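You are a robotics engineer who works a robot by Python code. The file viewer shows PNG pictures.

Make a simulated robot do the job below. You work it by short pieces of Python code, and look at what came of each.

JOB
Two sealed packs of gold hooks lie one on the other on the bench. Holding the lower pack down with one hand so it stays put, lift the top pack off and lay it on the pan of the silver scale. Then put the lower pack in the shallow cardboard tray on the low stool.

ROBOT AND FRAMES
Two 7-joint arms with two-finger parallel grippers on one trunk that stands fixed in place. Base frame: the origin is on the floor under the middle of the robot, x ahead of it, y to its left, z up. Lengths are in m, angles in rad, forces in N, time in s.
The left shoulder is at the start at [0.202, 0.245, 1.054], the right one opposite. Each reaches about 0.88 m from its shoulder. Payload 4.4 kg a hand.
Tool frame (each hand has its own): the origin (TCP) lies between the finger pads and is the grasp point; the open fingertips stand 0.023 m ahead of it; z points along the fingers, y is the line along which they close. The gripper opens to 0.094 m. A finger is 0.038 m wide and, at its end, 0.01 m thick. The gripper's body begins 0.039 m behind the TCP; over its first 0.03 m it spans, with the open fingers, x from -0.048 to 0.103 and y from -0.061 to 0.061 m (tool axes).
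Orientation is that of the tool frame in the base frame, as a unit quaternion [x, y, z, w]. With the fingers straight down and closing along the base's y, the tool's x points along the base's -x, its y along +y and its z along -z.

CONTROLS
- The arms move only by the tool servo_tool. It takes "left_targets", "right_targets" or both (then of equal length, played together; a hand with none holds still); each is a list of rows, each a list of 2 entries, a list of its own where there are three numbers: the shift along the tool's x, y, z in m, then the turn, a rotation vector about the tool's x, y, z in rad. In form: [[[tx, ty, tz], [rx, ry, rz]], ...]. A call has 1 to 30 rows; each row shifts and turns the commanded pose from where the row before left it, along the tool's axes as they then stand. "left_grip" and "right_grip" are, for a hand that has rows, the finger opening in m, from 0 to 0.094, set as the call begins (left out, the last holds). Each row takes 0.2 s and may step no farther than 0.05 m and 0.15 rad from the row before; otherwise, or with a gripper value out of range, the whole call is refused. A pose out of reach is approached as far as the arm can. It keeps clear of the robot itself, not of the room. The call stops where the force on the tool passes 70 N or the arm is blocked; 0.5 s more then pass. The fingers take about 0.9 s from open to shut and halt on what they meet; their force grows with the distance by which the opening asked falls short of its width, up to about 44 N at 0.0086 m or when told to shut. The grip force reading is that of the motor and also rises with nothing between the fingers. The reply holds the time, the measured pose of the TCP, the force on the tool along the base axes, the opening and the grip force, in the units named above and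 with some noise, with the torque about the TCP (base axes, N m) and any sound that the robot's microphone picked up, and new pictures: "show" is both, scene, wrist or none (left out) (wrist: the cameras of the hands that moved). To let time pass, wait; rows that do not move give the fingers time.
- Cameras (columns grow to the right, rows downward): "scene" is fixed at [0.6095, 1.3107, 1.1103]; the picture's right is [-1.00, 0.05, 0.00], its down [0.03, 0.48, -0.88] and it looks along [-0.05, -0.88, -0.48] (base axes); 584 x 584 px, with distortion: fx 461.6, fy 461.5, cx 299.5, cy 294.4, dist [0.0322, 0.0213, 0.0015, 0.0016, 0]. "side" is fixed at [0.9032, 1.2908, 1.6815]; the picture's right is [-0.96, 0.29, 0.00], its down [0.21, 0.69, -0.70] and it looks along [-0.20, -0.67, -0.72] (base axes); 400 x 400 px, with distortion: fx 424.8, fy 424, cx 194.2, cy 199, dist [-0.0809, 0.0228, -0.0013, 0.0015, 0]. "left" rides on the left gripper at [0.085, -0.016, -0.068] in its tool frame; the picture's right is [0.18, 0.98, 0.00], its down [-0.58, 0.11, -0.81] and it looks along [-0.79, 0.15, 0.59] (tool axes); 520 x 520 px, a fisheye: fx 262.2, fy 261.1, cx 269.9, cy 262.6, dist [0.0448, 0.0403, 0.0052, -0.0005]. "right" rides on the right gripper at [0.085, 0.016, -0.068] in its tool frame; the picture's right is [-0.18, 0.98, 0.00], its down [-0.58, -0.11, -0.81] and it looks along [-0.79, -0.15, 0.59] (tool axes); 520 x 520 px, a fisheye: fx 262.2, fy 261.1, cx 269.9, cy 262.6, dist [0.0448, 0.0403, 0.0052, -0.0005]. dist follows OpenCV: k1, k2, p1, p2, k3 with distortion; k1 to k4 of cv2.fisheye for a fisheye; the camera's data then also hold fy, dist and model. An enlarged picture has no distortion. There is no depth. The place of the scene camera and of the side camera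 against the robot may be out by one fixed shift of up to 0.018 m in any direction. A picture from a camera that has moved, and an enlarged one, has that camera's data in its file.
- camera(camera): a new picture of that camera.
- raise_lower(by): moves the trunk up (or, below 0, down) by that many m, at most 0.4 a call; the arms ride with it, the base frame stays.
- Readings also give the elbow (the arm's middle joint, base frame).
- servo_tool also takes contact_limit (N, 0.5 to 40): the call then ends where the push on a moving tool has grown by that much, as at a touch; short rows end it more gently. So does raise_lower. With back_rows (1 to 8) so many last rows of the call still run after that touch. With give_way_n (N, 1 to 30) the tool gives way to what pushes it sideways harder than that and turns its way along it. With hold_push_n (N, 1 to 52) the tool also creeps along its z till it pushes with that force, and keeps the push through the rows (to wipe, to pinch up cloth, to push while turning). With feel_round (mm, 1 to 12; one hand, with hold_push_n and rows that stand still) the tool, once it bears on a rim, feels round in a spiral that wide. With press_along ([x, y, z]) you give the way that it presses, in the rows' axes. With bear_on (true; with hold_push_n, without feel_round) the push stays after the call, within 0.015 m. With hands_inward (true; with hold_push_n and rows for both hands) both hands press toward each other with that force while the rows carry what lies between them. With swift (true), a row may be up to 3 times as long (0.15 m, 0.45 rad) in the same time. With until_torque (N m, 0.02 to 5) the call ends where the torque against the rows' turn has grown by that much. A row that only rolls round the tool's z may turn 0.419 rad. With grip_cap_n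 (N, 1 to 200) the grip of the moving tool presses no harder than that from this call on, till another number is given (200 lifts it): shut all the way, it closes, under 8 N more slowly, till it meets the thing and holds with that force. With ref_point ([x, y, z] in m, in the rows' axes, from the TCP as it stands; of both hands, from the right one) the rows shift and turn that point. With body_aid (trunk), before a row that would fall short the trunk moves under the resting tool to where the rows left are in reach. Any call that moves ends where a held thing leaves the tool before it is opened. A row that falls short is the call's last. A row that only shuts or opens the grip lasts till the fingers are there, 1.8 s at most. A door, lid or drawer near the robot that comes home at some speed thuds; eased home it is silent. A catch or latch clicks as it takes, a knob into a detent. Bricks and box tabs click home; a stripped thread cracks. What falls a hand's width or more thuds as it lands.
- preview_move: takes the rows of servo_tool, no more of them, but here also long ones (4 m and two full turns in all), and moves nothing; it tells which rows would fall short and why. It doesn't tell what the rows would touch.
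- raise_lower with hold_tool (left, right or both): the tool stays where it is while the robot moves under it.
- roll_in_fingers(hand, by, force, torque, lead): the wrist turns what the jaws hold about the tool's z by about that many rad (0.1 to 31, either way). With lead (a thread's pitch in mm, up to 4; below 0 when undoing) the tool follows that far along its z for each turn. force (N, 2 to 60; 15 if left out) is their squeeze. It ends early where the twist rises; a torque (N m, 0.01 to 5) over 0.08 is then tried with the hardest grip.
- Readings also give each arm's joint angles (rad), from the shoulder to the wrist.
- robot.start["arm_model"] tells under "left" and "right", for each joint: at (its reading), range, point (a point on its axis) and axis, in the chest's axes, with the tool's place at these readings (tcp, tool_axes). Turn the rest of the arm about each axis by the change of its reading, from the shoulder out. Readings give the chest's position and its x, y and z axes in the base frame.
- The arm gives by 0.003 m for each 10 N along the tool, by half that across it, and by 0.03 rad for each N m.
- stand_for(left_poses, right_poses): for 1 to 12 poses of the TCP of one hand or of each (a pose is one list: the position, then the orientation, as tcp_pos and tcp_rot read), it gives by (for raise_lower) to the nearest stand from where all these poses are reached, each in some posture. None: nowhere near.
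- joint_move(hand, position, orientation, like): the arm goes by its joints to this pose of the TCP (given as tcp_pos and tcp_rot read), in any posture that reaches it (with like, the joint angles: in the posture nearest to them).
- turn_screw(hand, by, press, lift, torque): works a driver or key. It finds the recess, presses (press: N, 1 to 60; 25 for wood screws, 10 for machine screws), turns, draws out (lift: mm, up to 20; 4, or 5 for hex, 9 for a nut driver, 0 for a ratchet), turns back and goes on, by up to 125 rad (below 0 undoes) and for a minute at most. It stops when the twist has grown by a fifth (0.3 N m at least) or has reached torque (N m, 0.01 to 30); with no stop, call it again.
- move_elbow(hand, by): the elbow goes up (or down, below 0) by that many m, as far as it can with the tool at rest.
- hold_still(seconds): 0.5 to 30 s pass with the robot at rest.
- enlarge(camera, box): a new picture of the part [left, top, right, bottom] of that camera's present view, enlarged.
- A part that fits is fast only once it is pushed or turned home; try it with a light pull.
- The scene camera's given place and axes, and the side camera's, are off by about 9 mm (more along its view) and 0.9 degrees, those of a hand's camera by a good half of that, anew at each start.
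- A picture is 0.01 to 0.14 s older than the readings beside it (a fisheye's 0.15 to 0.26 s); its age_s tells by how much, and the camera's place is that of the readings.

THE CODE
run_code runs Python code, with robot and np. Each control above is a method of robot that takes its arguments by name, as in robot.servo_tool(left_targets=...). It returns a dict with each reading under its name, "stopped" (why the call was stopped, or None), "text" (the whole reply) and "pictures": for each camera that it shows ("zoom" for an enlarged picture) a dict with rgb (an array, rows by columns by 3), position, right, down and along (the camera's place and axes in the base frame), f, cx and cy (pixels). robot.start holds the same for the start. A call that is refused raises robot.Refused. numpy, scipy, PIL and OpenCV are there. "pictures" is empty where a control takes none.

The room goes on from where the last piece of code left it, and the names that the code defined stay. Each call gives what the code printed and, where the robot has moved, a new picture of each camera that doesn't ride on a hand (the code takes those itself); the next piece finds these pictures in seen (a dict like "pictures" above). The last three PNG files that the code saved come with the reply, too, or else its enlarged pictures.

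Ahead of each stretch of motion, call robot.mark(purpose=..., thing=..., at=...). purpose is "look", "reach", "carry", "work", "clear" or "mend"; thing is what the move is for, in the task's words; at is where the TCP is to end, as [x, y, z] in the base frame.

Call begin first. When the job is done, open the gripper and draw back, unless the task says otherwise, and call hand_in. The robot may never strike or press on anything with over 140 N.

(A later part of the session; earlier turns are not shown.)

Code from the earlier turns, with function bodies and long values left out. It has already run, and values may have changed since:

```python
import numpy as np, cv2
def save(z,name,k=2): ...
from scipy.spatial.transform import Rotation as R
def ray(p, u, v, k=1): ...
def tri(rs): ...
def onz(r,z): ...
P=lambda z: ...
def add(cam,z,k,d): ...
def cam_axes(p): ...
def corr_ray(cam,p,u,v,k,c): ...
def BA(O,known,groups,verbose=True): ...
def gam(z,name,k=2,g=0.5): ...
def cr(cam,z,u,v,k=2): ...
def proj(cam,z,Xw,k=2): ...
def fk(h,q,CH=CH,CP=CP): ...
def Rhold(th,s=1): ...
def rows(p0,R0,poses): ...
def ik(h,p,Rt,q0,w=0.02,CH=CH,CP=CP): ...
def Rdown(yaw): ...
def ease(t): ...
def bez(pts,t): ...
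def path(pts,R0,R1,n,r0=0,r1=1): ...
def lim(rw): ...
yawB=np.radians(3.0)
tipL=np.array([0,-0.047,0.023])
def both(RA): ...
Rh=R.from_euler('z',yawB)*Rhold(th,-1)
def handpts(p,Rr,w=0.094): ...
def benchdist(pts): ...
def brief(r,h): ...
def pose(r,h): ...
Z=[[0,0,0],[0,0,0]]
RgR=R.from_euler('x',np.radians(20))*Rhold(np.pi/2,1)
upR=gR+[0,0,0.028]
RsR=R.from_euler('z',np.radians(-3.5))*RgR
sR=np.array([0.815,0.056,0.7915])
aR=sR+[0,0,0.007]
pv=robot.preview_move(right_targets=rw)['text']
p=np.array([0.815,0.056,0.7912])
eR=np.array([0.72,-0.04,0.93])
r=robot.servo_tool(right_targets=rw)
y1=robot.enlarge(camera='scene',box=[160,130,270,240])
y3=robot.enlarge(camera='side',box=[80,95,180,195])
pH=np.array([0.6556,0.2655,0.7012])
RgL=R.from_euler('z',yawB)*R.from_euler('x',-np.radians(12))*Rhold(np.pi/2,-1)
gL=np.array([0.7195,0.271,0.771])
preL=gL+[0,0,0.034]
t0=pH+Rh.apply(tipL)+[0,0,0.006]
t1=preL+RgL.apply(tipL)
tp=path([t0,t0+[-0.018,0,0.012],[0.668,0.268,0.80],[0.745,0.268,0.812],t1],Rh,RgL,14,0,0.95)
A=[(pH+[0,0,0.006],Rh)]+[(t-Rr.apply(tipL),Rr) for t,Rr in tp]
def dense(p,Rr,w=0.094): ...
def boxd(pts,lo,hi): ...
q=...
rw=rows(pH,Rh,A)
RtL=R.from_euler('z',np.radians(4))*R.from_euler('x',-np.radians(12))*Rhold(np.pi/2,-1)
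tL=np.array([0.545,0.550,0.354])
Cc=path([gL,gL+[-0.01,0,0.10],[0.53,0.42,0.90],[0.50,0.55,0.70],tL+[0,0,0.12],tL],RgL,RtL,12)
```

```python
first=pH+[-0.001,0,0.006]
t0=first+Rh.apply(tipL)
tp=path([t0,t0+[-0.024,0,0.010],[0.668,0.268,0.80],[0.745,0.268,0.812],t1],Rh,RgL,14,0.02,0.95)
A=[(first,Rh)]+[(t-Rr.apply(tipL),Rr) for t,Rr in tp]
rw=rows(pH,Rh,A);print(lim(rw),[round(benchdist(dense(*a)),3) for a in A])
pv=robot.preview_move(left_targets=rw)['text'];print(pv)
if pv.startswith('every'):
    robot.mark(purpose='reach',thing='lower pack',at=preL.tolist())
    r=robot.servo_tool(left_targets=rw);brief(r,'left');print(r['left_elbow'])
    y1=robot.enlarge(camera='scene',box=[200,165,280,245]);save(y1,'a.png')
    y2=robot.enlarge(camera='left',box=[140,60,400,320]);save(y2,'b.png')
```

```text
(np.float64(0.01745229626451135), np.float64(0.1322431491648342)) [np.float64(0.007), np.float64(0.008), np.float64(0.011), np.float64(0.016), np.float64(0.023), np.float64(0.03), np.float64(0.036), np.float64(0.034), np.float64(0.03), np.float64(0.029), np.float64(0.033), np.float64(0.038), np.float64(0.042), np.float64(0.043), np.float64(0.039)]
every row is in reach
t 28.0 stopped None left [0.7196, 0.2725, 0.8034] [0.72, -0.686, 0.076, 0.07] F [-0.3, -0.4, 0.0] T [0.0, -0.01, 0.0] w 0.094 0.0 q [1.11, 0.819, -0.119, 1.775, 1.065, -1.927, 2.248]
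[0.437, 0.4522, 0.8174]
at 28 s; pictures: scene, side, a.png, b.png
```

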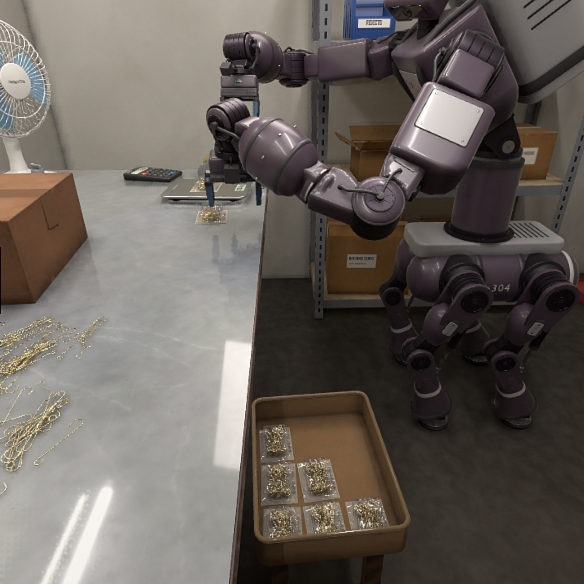

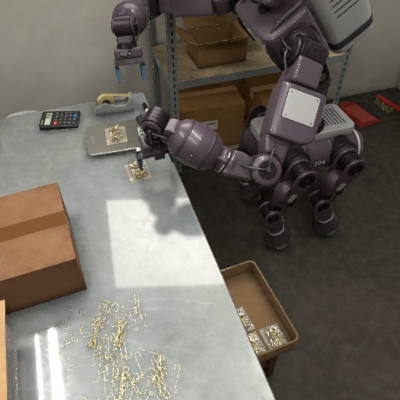

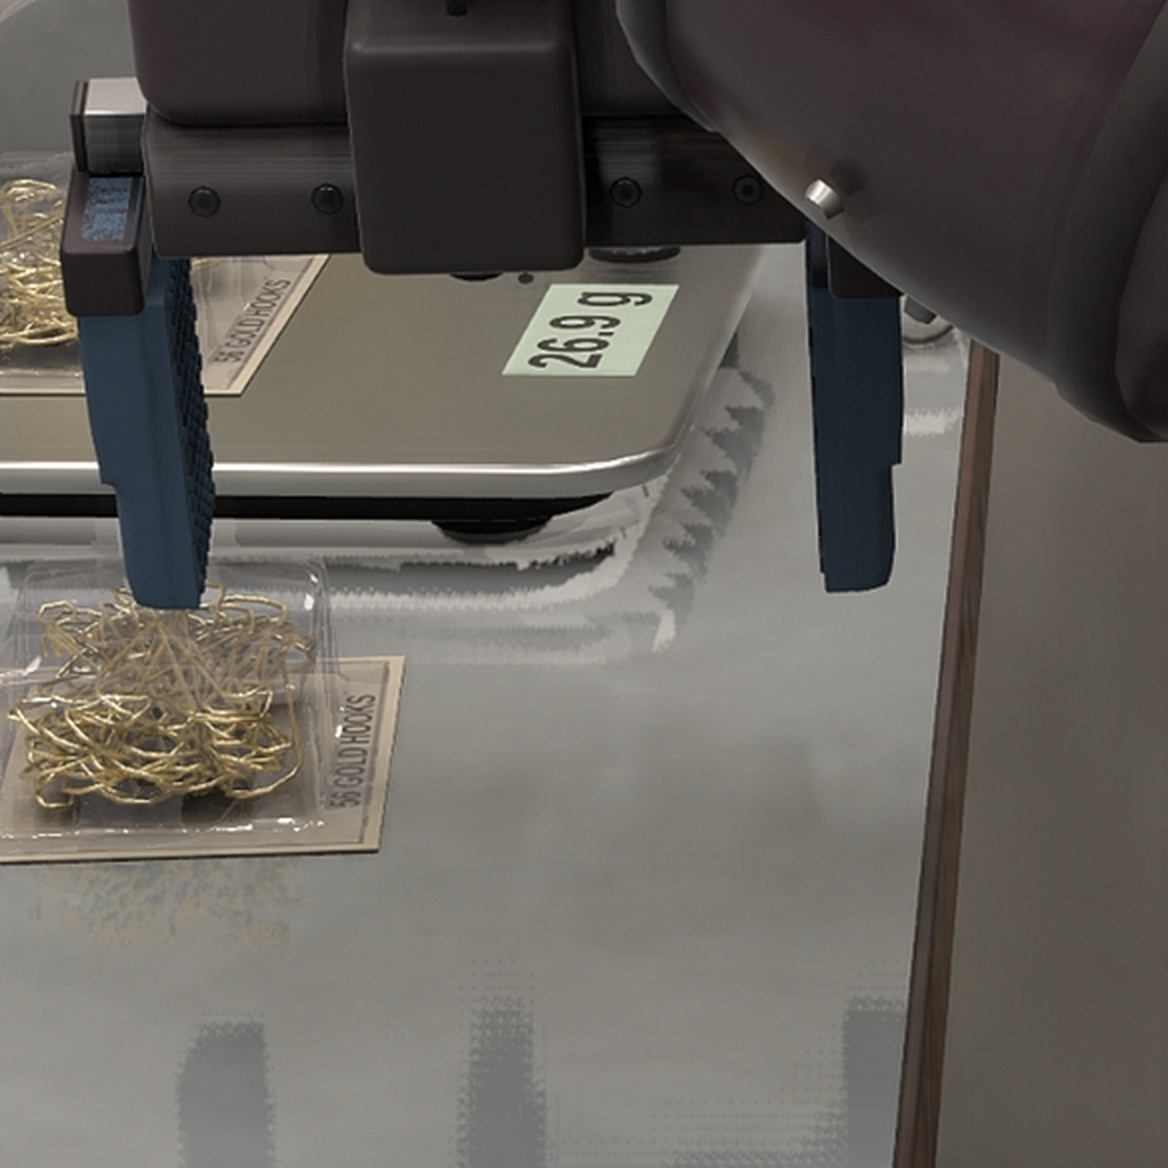

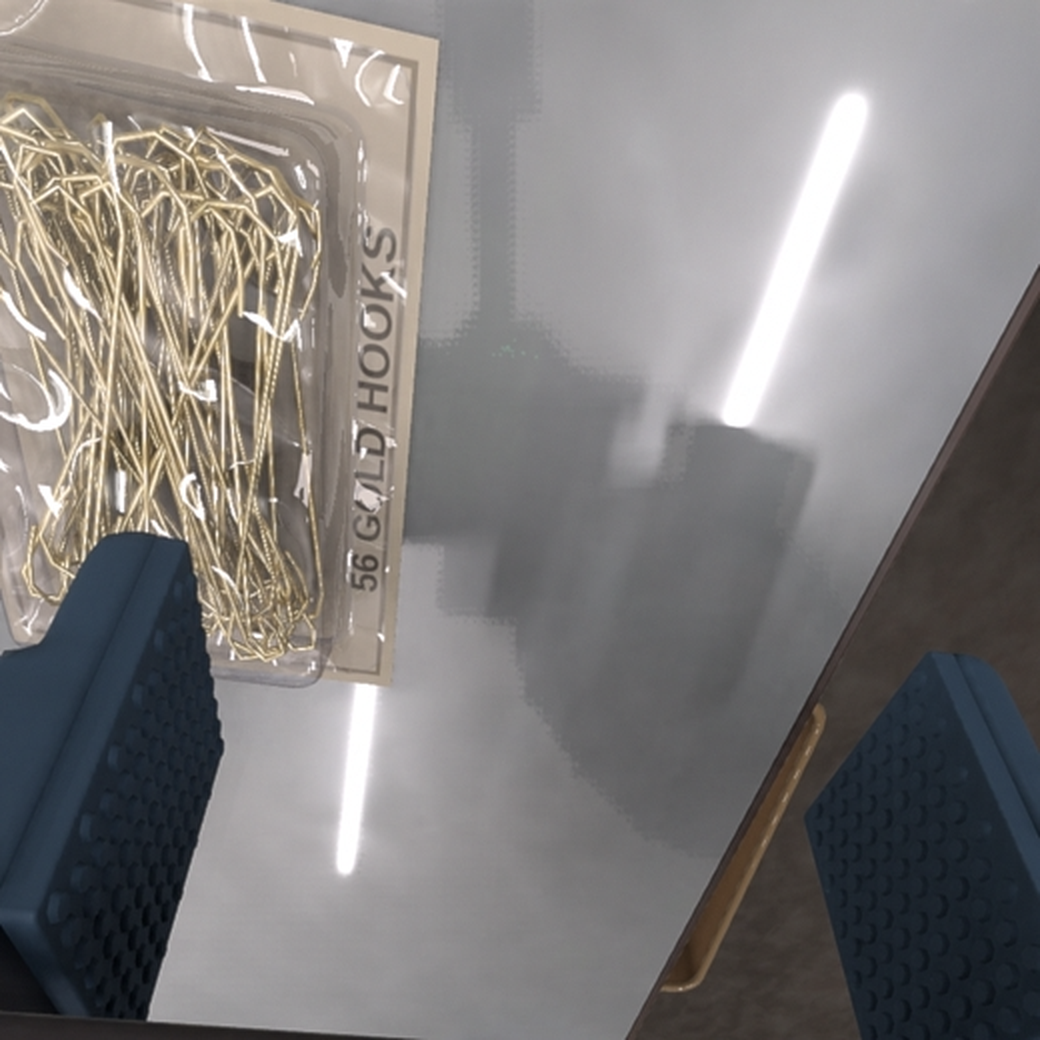

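```python
print(r['text'])
y1=robot.enlarge(camera='scene',box=[180,175,250,245]);save(y1,'a.png')
y2=robot.enlarge(camera='left',box=[60,40,300,280]);save(y2,'b.png')
y3=robot.enlarge(camera='side',box=[105,135,175,205]);save(y3,'c.png',2.5)
```

```text
time: 28.0
left_tcp_pos: [0.7196, 0.2725, 0.8034]
left_tcp_rot: [0.72, -0.686, 0.076, 0.07]
left_wrist_force: [-0.3, -0.4, 0.0]
left_wrist_torque: [0.0, -0.01, 0.0]
left_grip_width: 0.094
left_finger_force: 0.0
left_joint angles: [1.11, 0.819, -0.119, 1.775, 1.065, -1.927, 2.248]
left_elbow: [0.437, 0.4522, 0.8174]
right_tcp_pos: [0.7218, -0.0386, 0.9281]
right_tcp_rot: [0.717, 0.675, 0.128, -0.118]
right_wrist_force: [0.5, -0.2, -0.8]
right_wrist_torque: [-0.01, -0.03, -0.04]
right_grip_width: 0.0712
right_finger_force: 0.1
right_joint angles: [1.869, 0.951, -0.984, 1.775, -1.573, 1.429, -0.293]
right_elbow: [0.5707, -0.4005, 1.0147]
left joints allow a turn about the tool's z of: [5.411, -0.698]
trunk travel left (down, up): [-0.075, 0.314]
chest position: [0.1861, 0.0014, 1.0654]
chest axes: [[0.7998, 0.0, -0.6002], [0.0, 1.0, 0.0], [0.6002, 0.0, 0.7998]]
at 28 s; pictures: a.png, b.png, c.png
```

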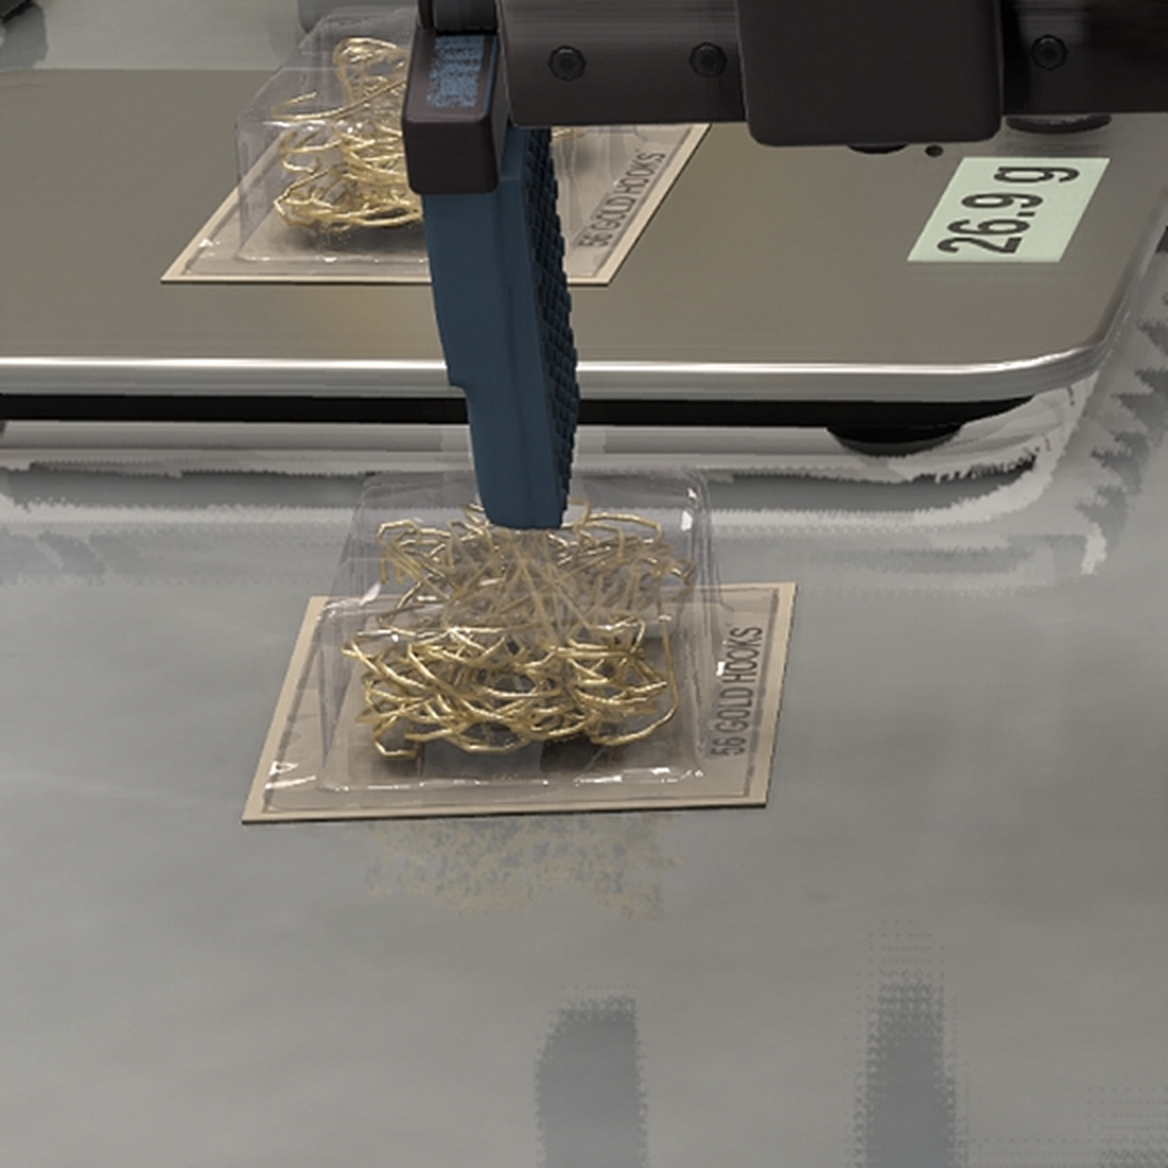

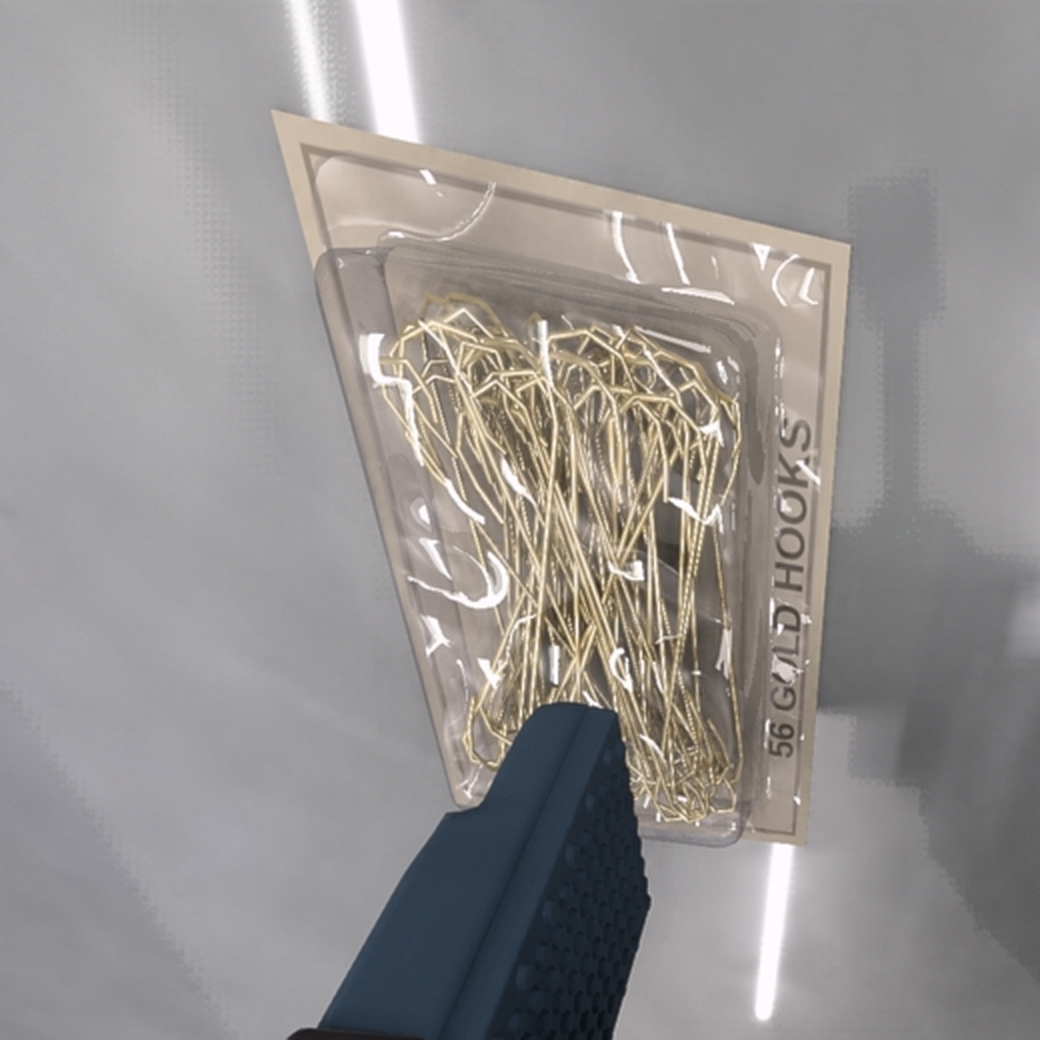

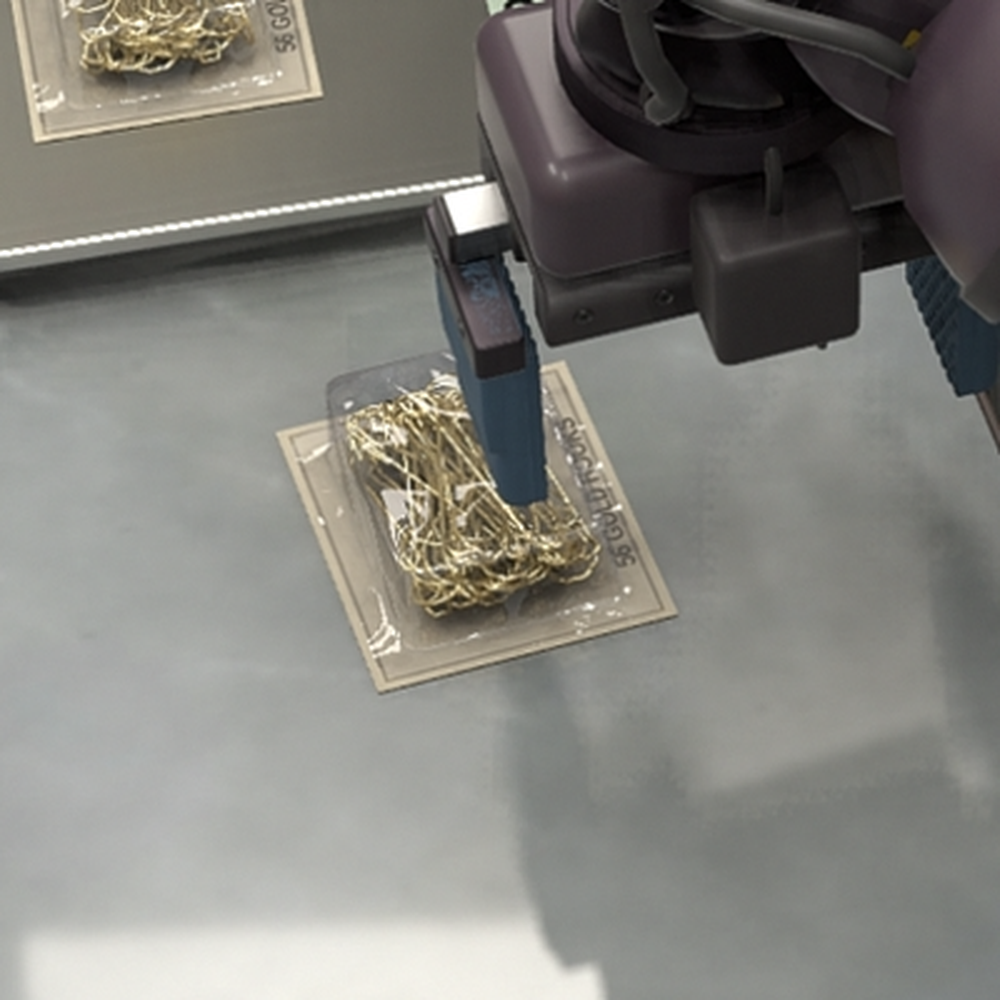

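```python
N={'FR':[cr('scene',y1,309,597),cr('side',y3,276,432,2.5),cr('left',y2,271,110)],
'NR':[cr('scene',y1,796,583),cr('side',y3,563,361,2.5),cr('left',y2,851,244)],
'NL':[cr('scene',y1,766,803),cr('side',y3,678,615,2.5),cr('left',y2,806,846)],
'FL':[cr('scene',y1,242,821),cr('side',y3,379,692,2.5)]}
Q={}
for n,v in N.items():
    Q[n]=tri(v[:2])[0];print(n,tri(v),Q[n],[onz(a,0.7402) for a in v], onz(v[-1],0.7415))
Q={n:(onz(v[0],0.7402)+onz(v[1],0.7402))/2 for n,v in N.items()}
ctr=np.mean(list(Q.values()),0);d=Q['NL']+Q['FL']-Q['NR']-Q['FR'];yaw2=np.arctan2(-d[0],d[1]);print(ctr,np.degrees(yaw2))
p,Rr=pose(r,'left')
for t in [[-0.019,0.047,0.023],[-0.019,-0.047,0.023]]:
    w=p+Rr.apply(t);print(w,proj('scene',y1,w),proj('side',y3,w,2.5))
print((Rr*RgL.inv()).as_rotvec())
```

```text
FR (array([0.816 , 0.2023, 0.7402]), [0.0002, 0.001, 0.0011]) [0.8155 0.2038 0.7407] [array([0.8158, 0.2026, 0.7402]), array([0.8153, 0.2031, 0.7402]), array([0.8172, 0.2018, 0.7402])] [0.8165 0.2018 0.7415]
NR (array([0.746 , 0.198 , 0.7397]), [0.0004, 0.0007, 0.0008]) [0.7456 0.1995 0.7404] [array([0.7457, 0.1988, 0.7402]), array([0.7456, 0.1993, 0.7402]), array([0.7468, 0.1978, 0.7402])] [0.7467 0.1979 0.7415]
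NL (array([0.7407, 0.2926, 0.7398]), [0.0004, 0.0007, 0.0009]) [0.7403 0.2938 0.7405] [array([0.7403, 0.2929, 0.7402]), array([0.7402, 0.2935, 0.7402]), array([0.7417, 0.2922, 0.7402])] [0.7416 0.2914 0.7415]
FL (array([0.8101, 0.2974, 0.7403]), [0.0001, 0.0001]) [0.8101 0.2974 0.7403] [array([0.8102, 0.2974, 0.7402]), array([0.8099, 0.2972, 0.7402])] [0.81   0.2986 0.7415]
[0.7779 0.2481 0.7402] 3.295199336710414
[0.6721 0.2841 0.7768] [1261.5236  514.7664] [948.8963 404.8591]
[0.766  0.2886 0.7771] [555.5732 531.2782] [546.3019 503.8678]
[ 0.0026 -0.0033 -0.0036]
at 28 s; pictures: none, as the robot has not moved
```

```python
p,Rr=pose(r,'left')
gL=np.array([0.7787,0.2505,0.7712])
ov=gL+[0,0,0.036]
A=path([p,p+[0.012,-0.004,0.014],ov+[0,0,0.016],ov],Rr,RgL,7)+[(gL+[0,0,d],RgL) for d in (0.028,0.018,0.009,0.003,0)]
rw=rows(p,Rr,A);print(lim(rw))
pv=robot.preview_move(left_targets=rw)['text'];print(pv)
if pv.startswith('every'):
    robot.mark(purpose='mend',thing='lower pack',at=gL.tolist())
    r=robot.servo_tool(left_targets=rw,left_grip=0.078);brief(r,'left');print(r['left_elbow'])
    y1=robot.enlarge(camera='scene',box=[180,175,250,245]);save(y1,'a.png')
    y2=robot.enlarge(camera='left',box=[140,60,400,320]);save(y2,'b.png')
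```

```text
(np.float64(0.015938471289477868), np.float64(0.0010510995415836841))
every row is in reach
t 30.8 stopped None left [0.7784, 0.2473, 0.7704] [0.723, -0.683, 0.079, 0.073] F [-0.1, 0.2, 0.8] T [0.01, -0.02, 0.0] w 0.0781 0.1 q [1.265, 0.855, -0.36, 1.529, 1.115, -1.717, 2.222]
[0.4745, 0.4393, 0.8519]
at 31 s; pictures: scene, side, a.png, b.png
```

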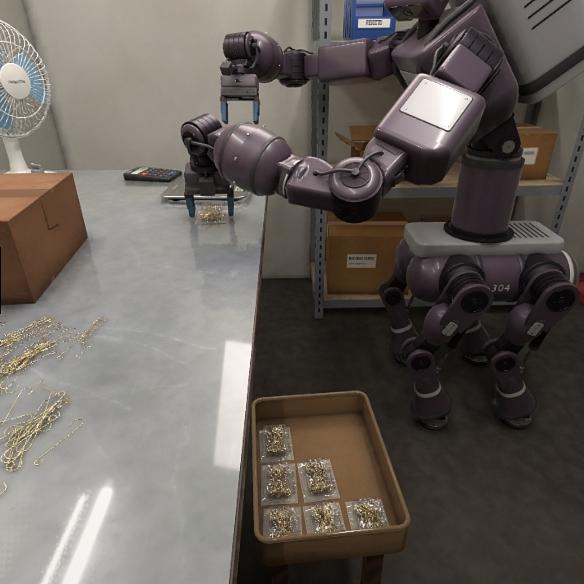

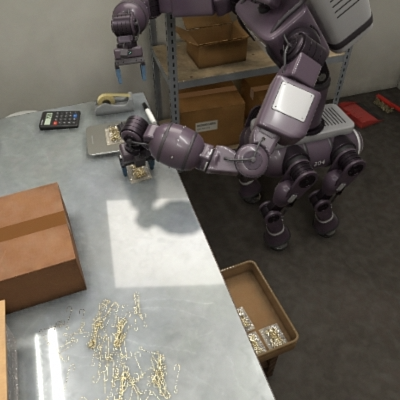

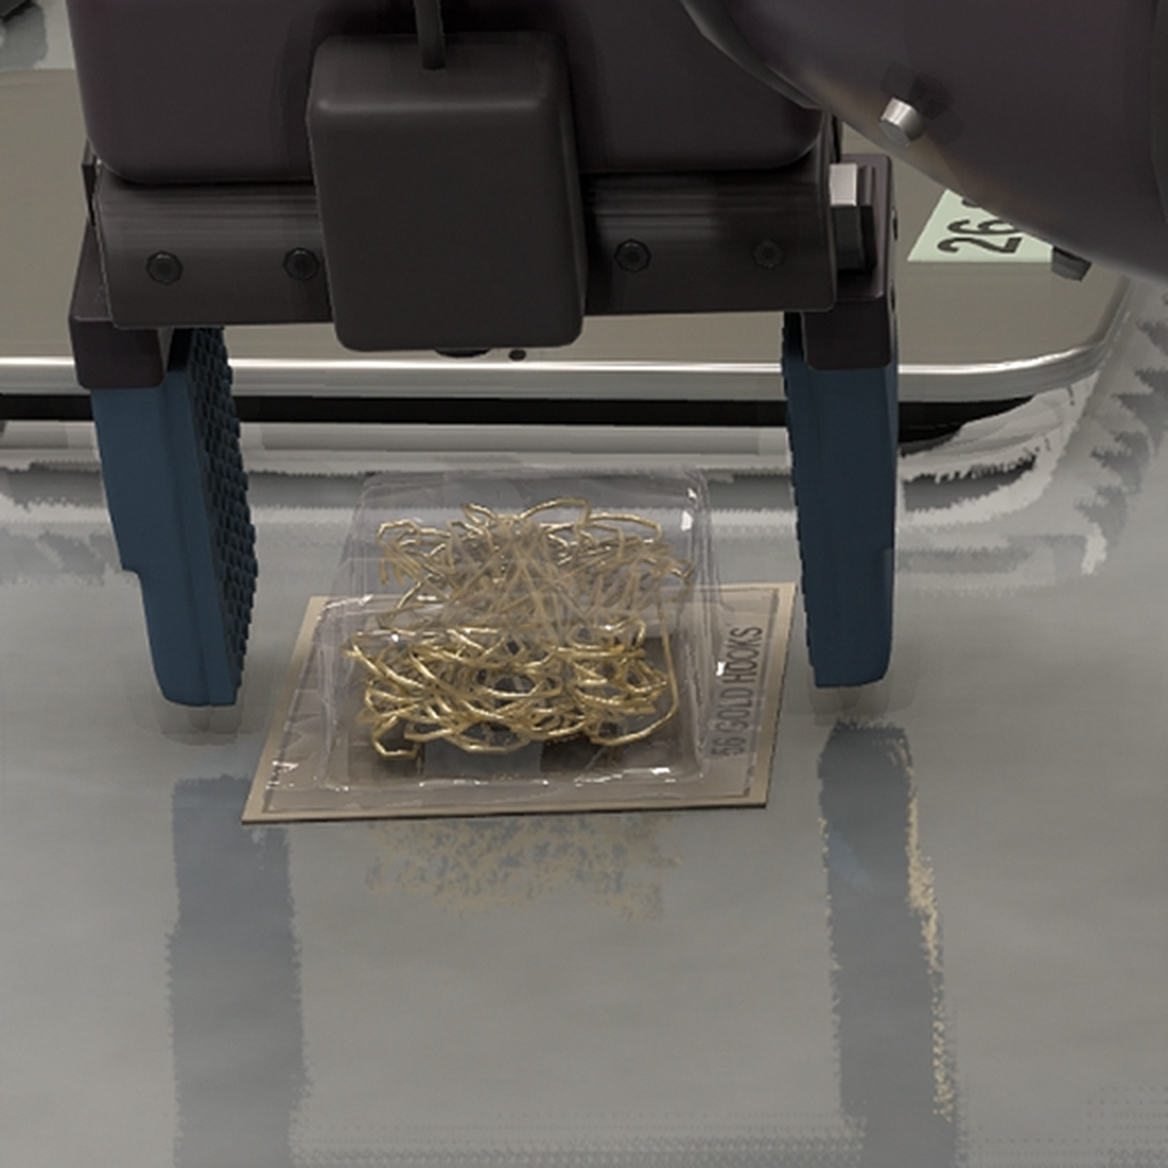

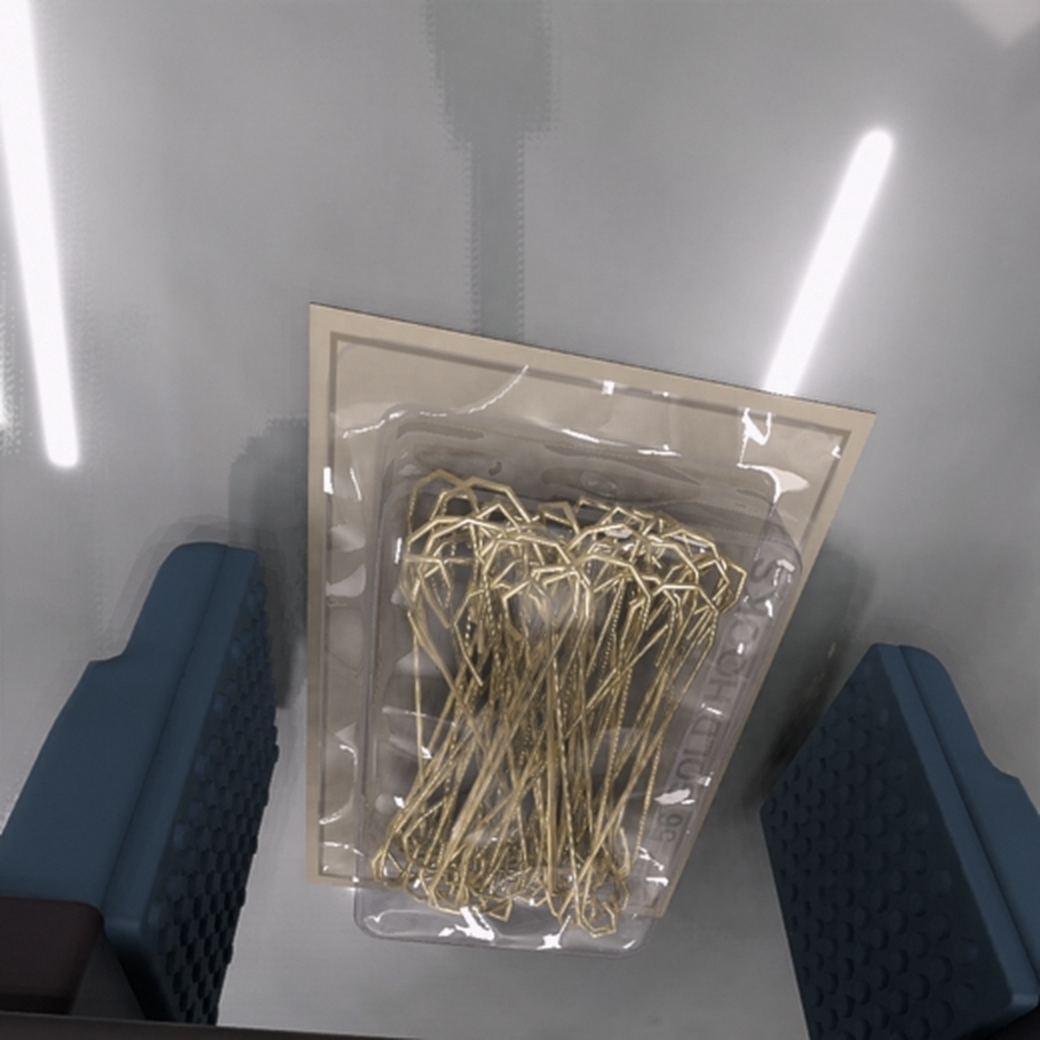

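```python
robot.mark(purpose='reach',thing='lower pack',at=gL.tolist())
r=robot.servo_tool(left_targets=[Z],left_grip=0.0,grip_cap_n=10);brief(r,'left')
y1=robot.enlarge(camera='scene',box=[180,175,250,245]);save(y1,'a.png')
y2=robot.enlarge(camera='left',box=[140,60,400,320]);save(y2,'b.png')
pG=np.array([0.7784,0.2485,0.7706]);RG=pose(r,'left')[1]
RtL=R.from_euler('z',np.radians(1.0))*RG
tL=np.array([0.525,0.540,0.3245+0.0305]);aL=tL+[0,0,0.03]
Cc=path([pG,pG+[0,0,0.17],[0.60,0.38,0.98],[0.47,0.52,0.88],[0.52,0.542,0.58],aL],RG,RtL,28)
rw=rows(pG,RG,Cc);print(lim(rw))
q=np.array(r['left_joint angles'])
for p_,R_ in Cc:
    d=np.r_[dense(p_,R_,0.05),p_+np.array([[a,b,-0.031] for a in(-0.038,0.038) for b in(-0.05,0.05)])]
    q,ep,er=ik('left',p_,R_,q)
    print(p_,round(benchdist(d),3),q.round(2),round(ep,4),fk('left',q)[2][3].round(3))
print(robot.preview_move(left_targets=rows(pG,RG,Cc+[(tL-[0,0,0.008],RtL)]))['text'])
```

```text
t 33.3 stopped None left [0.7784, 0.2472, 0.7704] [0.723, -0.683, 0.079, 0.073] F [-0.9, -0.2, -1.0] T [-0.02, 0.01, -0.02] w 0.0498 7.2 q [1.265, 0.855, -0.36, 1.529, 1.115, -1.717, 2.222]
(np.float64(0.044457053120791845), np.float64(0.0008248811493003517))
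[0.778  0.2488 0.783 ] 0.012 [ 1.27  0.86 -0.35  1.54  1.13 -1.74  2.23] 0.0 [0.478 0.441 0.858]
[0.7764 0.25   0.7983] 0.028 [ 1.29  0.87 -0.34  1.56  1.14 -1.76  2.25] 0.0 [0.48  0.444 0.863]
[0.7728 0.2527 0.8157] 0.045 [ 1.29  0.89 -0.32  1.59  1.16 -1.79  2.27] 0.0 [0.481 0.448 0.869]
[0.7666 0.2574 0.834 ] 0.063 [ 1.3   0.91 -0.3   1.62  1.19 -1.82  2.29] 0.0 [0.48  0.454 0.876]
[0.7574 0.2646 0.8521] 0.082 [ 1.29  0.94 -0.28  1.66  1.22 -1.86  2.31] 0.0 [0.477 0.463 0.882]
[0.745  0.2745 0.8691] 0.099 [ 1.28  0.97 -0.24  1.71  1.26 -1.89  2.33] 0.0 [0.471 0.473 0.887]
[0.7293 0.2872 0.8838] 0.113 [ 1.25  1.01 -0.2   1.77  1.3  -1.91  2.35] 0.0 [0.461 0.487 0.892]
[0.7107 0.3027 0.8952] 0.125 [ 1.2   1.05 -0.14  1.82  1.34 -1.93  2.36] 0.0 [0.446 0.502 0.896]
[0.6897 0.3207 0.9025] 0.132 [ 1.13  1.09 -0.07  1.88  1.39 -1.94  2.36] 0.0 [0.427 0.518 0.899]
[0.667  0.3408 0.9048] 0.134 [ 1.04  1.13  0.01  1.94  1.42 -1.94  2.35] 0.0 [0.403 0.535 0.9  ]
[0.6436 0.3624 0.9015] 0.131 [ 0.93  1.16  0.1   1.98  1.45 -1.94  2.33] 0.0 [0.374 0.55  0.898]
[0.6204 0.3849 0.8921] 0.122 [ 0.8   1.17  0.21  2.02  1.45 -1.93  2.29] 0.0 [0.343 0.561 0.894]
[0.5982 0.4074 0.8766] 0.107 [ 0.67  1.15  0.31  2.05  1.44 -1.92  2.22] 0.0 [0.309 0.568 0.885]
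[0.578  0.4294 0.855 ] 0.092 [ 0.55  1.12  0.39  2.06  1.41 -1.9   2.15] 0.0 [0.275 0.571 0.876]
[0.5603 0.4502 0.8275] 0.079 [ 0.44  1.08  0.44  2.06  1.36 -1.86  2.06] 0.0 [0.243 0.57  0.866]
[0.5456 0.4691 0.7947] 0.073 [ 0.36  1.04  0.46  2.03  1.31 -1.81  1.97] 0.0 [0.215 0.567 0.857]
[0.5342 0.4859 0.7576] 0.077 [ 0.3   1.    0.45  1.99  1.26 -1.75  1.88] 0.0 [0.193 0.561 0.849]
[0.526  0.5003 0.7172] 0.069 [ 0.27  0.96  0.42  1.93  1.2  -1.68  1.8 ] 0.0 [0.179 0.554 0.84 ]
[0.5207 0.512  0.6747] 0.065 [ 0.26  0.93  0.37  1.85  1.15 -1.6   1.72] 0.0 [0.171 0.546 0.829]
[0.518  0.5213 0.6313] 0.068 [ 0.27  0.89  0.32  1.75  1.11 -1.53  1.65] 0.0 [0.17  0.536 0.817]
[0.5172 0.5283 0.5885] 0.077 [ 0.3   0.86  0.27  1.65  1.07 -1.46  1.58] 0.0 [0.174 0.526 0.804]
[0.5178 0.5333 0.5474] 0.102 [ 0.33  0.82  0.22  1.53  1.04 -1.39  1.51] 0.0 [0.183 0.515 0.791]
[0.5192 0.5366 0.5092] 0.132 [ 0.38  0.79  0.19  1.41  1.01 -1.33  1.45] 0.0 [0.195 0.504 0.779]
[0.5209 0.5385 0.4748] 0.161 [ 0.43  0.76  0.15  1.29  0.99 -1.27  1.39] 0.0 [0.208 0.492 0.768]
[0.5224 0.5396 0.4448] 0.189 [ 0.48  0.73  0.13  1.17  0.98 -1.21  1.33] 0.0 [0.223 0.481 0.759]
[0.5237 0.54   0.4197] 0.212 [ 0.53  0.71  0.11  1.06  0.98 -1.16  1.27] 0.0 [0.239 0.472 0.752]
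[0.5245 0.5401 0.3998] 0.231 [ 0.57  0.69  0.1   0.96  0.98 -1.12  1.22] 0.0 [0.253 0.463 0.747]
[0.525 0.54  0.385] 0.245 [ 0.6   0.67  0.1   0.88  0.98 -1.09  1.17] 0.0 [0.265 0.456 0.744]
every row is in reach
at 33 s; pictures: scene, side, a.png, b.png
```

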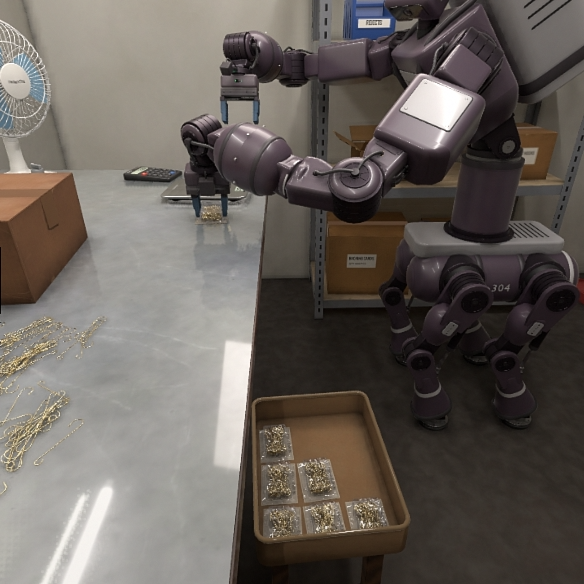

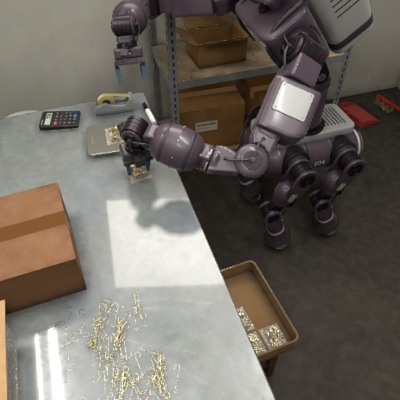

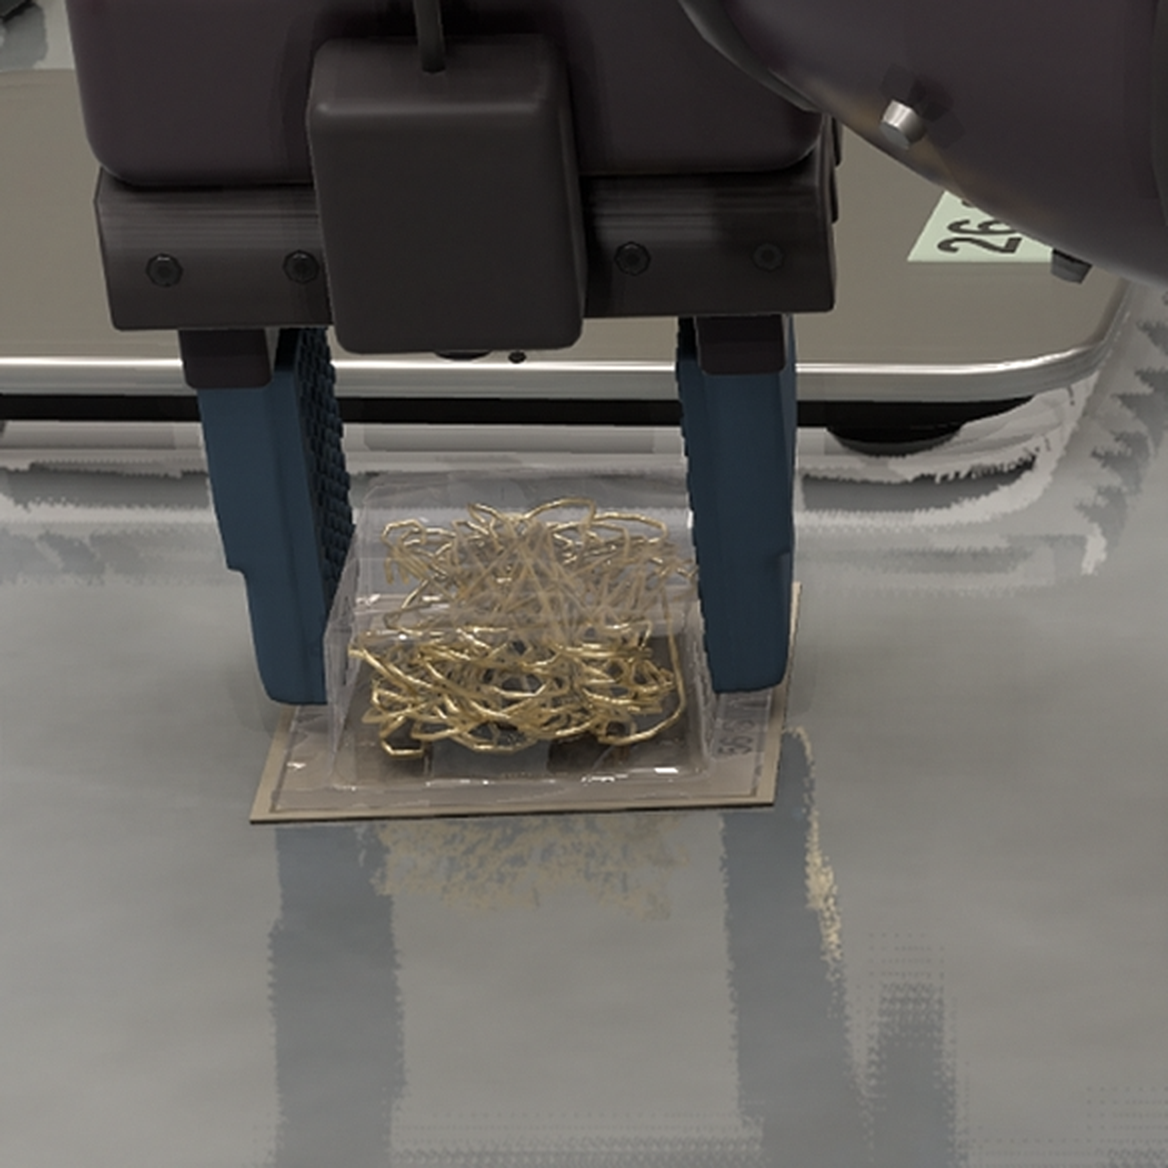

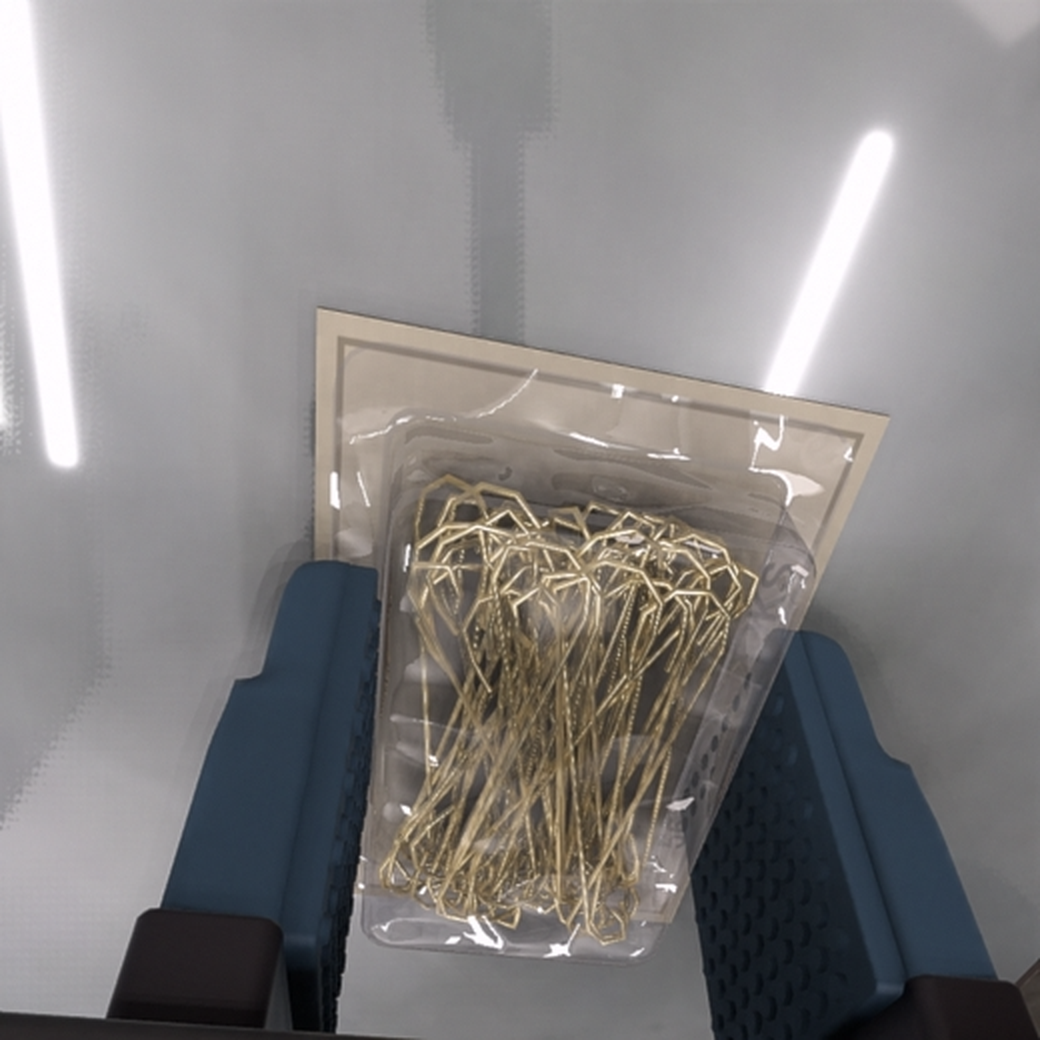

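```python
tL=np.array([0.525,0.541,0.3545]);aL=np.array([0.525,0.541,0.44])
Cc=path([pG,pG+[0,0,0.14],[0.60,0.38,0.95],[0.47,0.54,0.88],[0.52,0.545,0.60],aL],RG,RtL,25)
rw=rows(pG,RG,Cc);print(lim(rw),[round(float(benchdist(np.r_[dense(p_,R_,0.05),p_+np.array([[a,b,-0.031] for a in(-0.038,0.038) for b in(-0.05,0.05)])])),3) for p_,R_ in Cc])
pv=robot.preview_move(left_targets=rw)['text'];print(pv)
if pv.startswith('every'):
    robot.mark(purpose='carry',thing='lower pack',at=tL.tolist())
    r=robot.servo_tool(left_targets=rw);brief(r,'left');print(r['left_elbow'])
    y1=robot.enlarge(camera='scene',box=[230,330,430,530]);save(y1,'a.png')
    y2=robot.camera(camera='left');save(y2['pictures']['left'],'b.png')
```

```text
(np.float64(0.04389116882649089), np.float64(0.0009246614750726352)) [0.012, 0.026, 0.043, 0.06, 0.077, 0.092, 0.104, 0.112, 0.115, 0.112, 0.102, 0.09, 0.079, 0.073, 0.079, 0.072, 0.066, 0.068, 0.071, 0.089, 0.114, 0.139, 0.162, 0.179, 0.192]
every row is in reach
t 38.8 stopped None left [0.5245, 0.5424, 0.4421] [0.728, -0.677, 0.077, 0.073] F [0.3, 0.4, 0.2] T [0.0, -0.03, -0.04] w 0.0498 7.6 q [0.487, 0.84, -0.044, 1.152, 1.126, -1.114, 1.381]
[0.2348, 0.5024, 0.7797]
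at 39 s; pictures: scene, side, a.png, b.png
```

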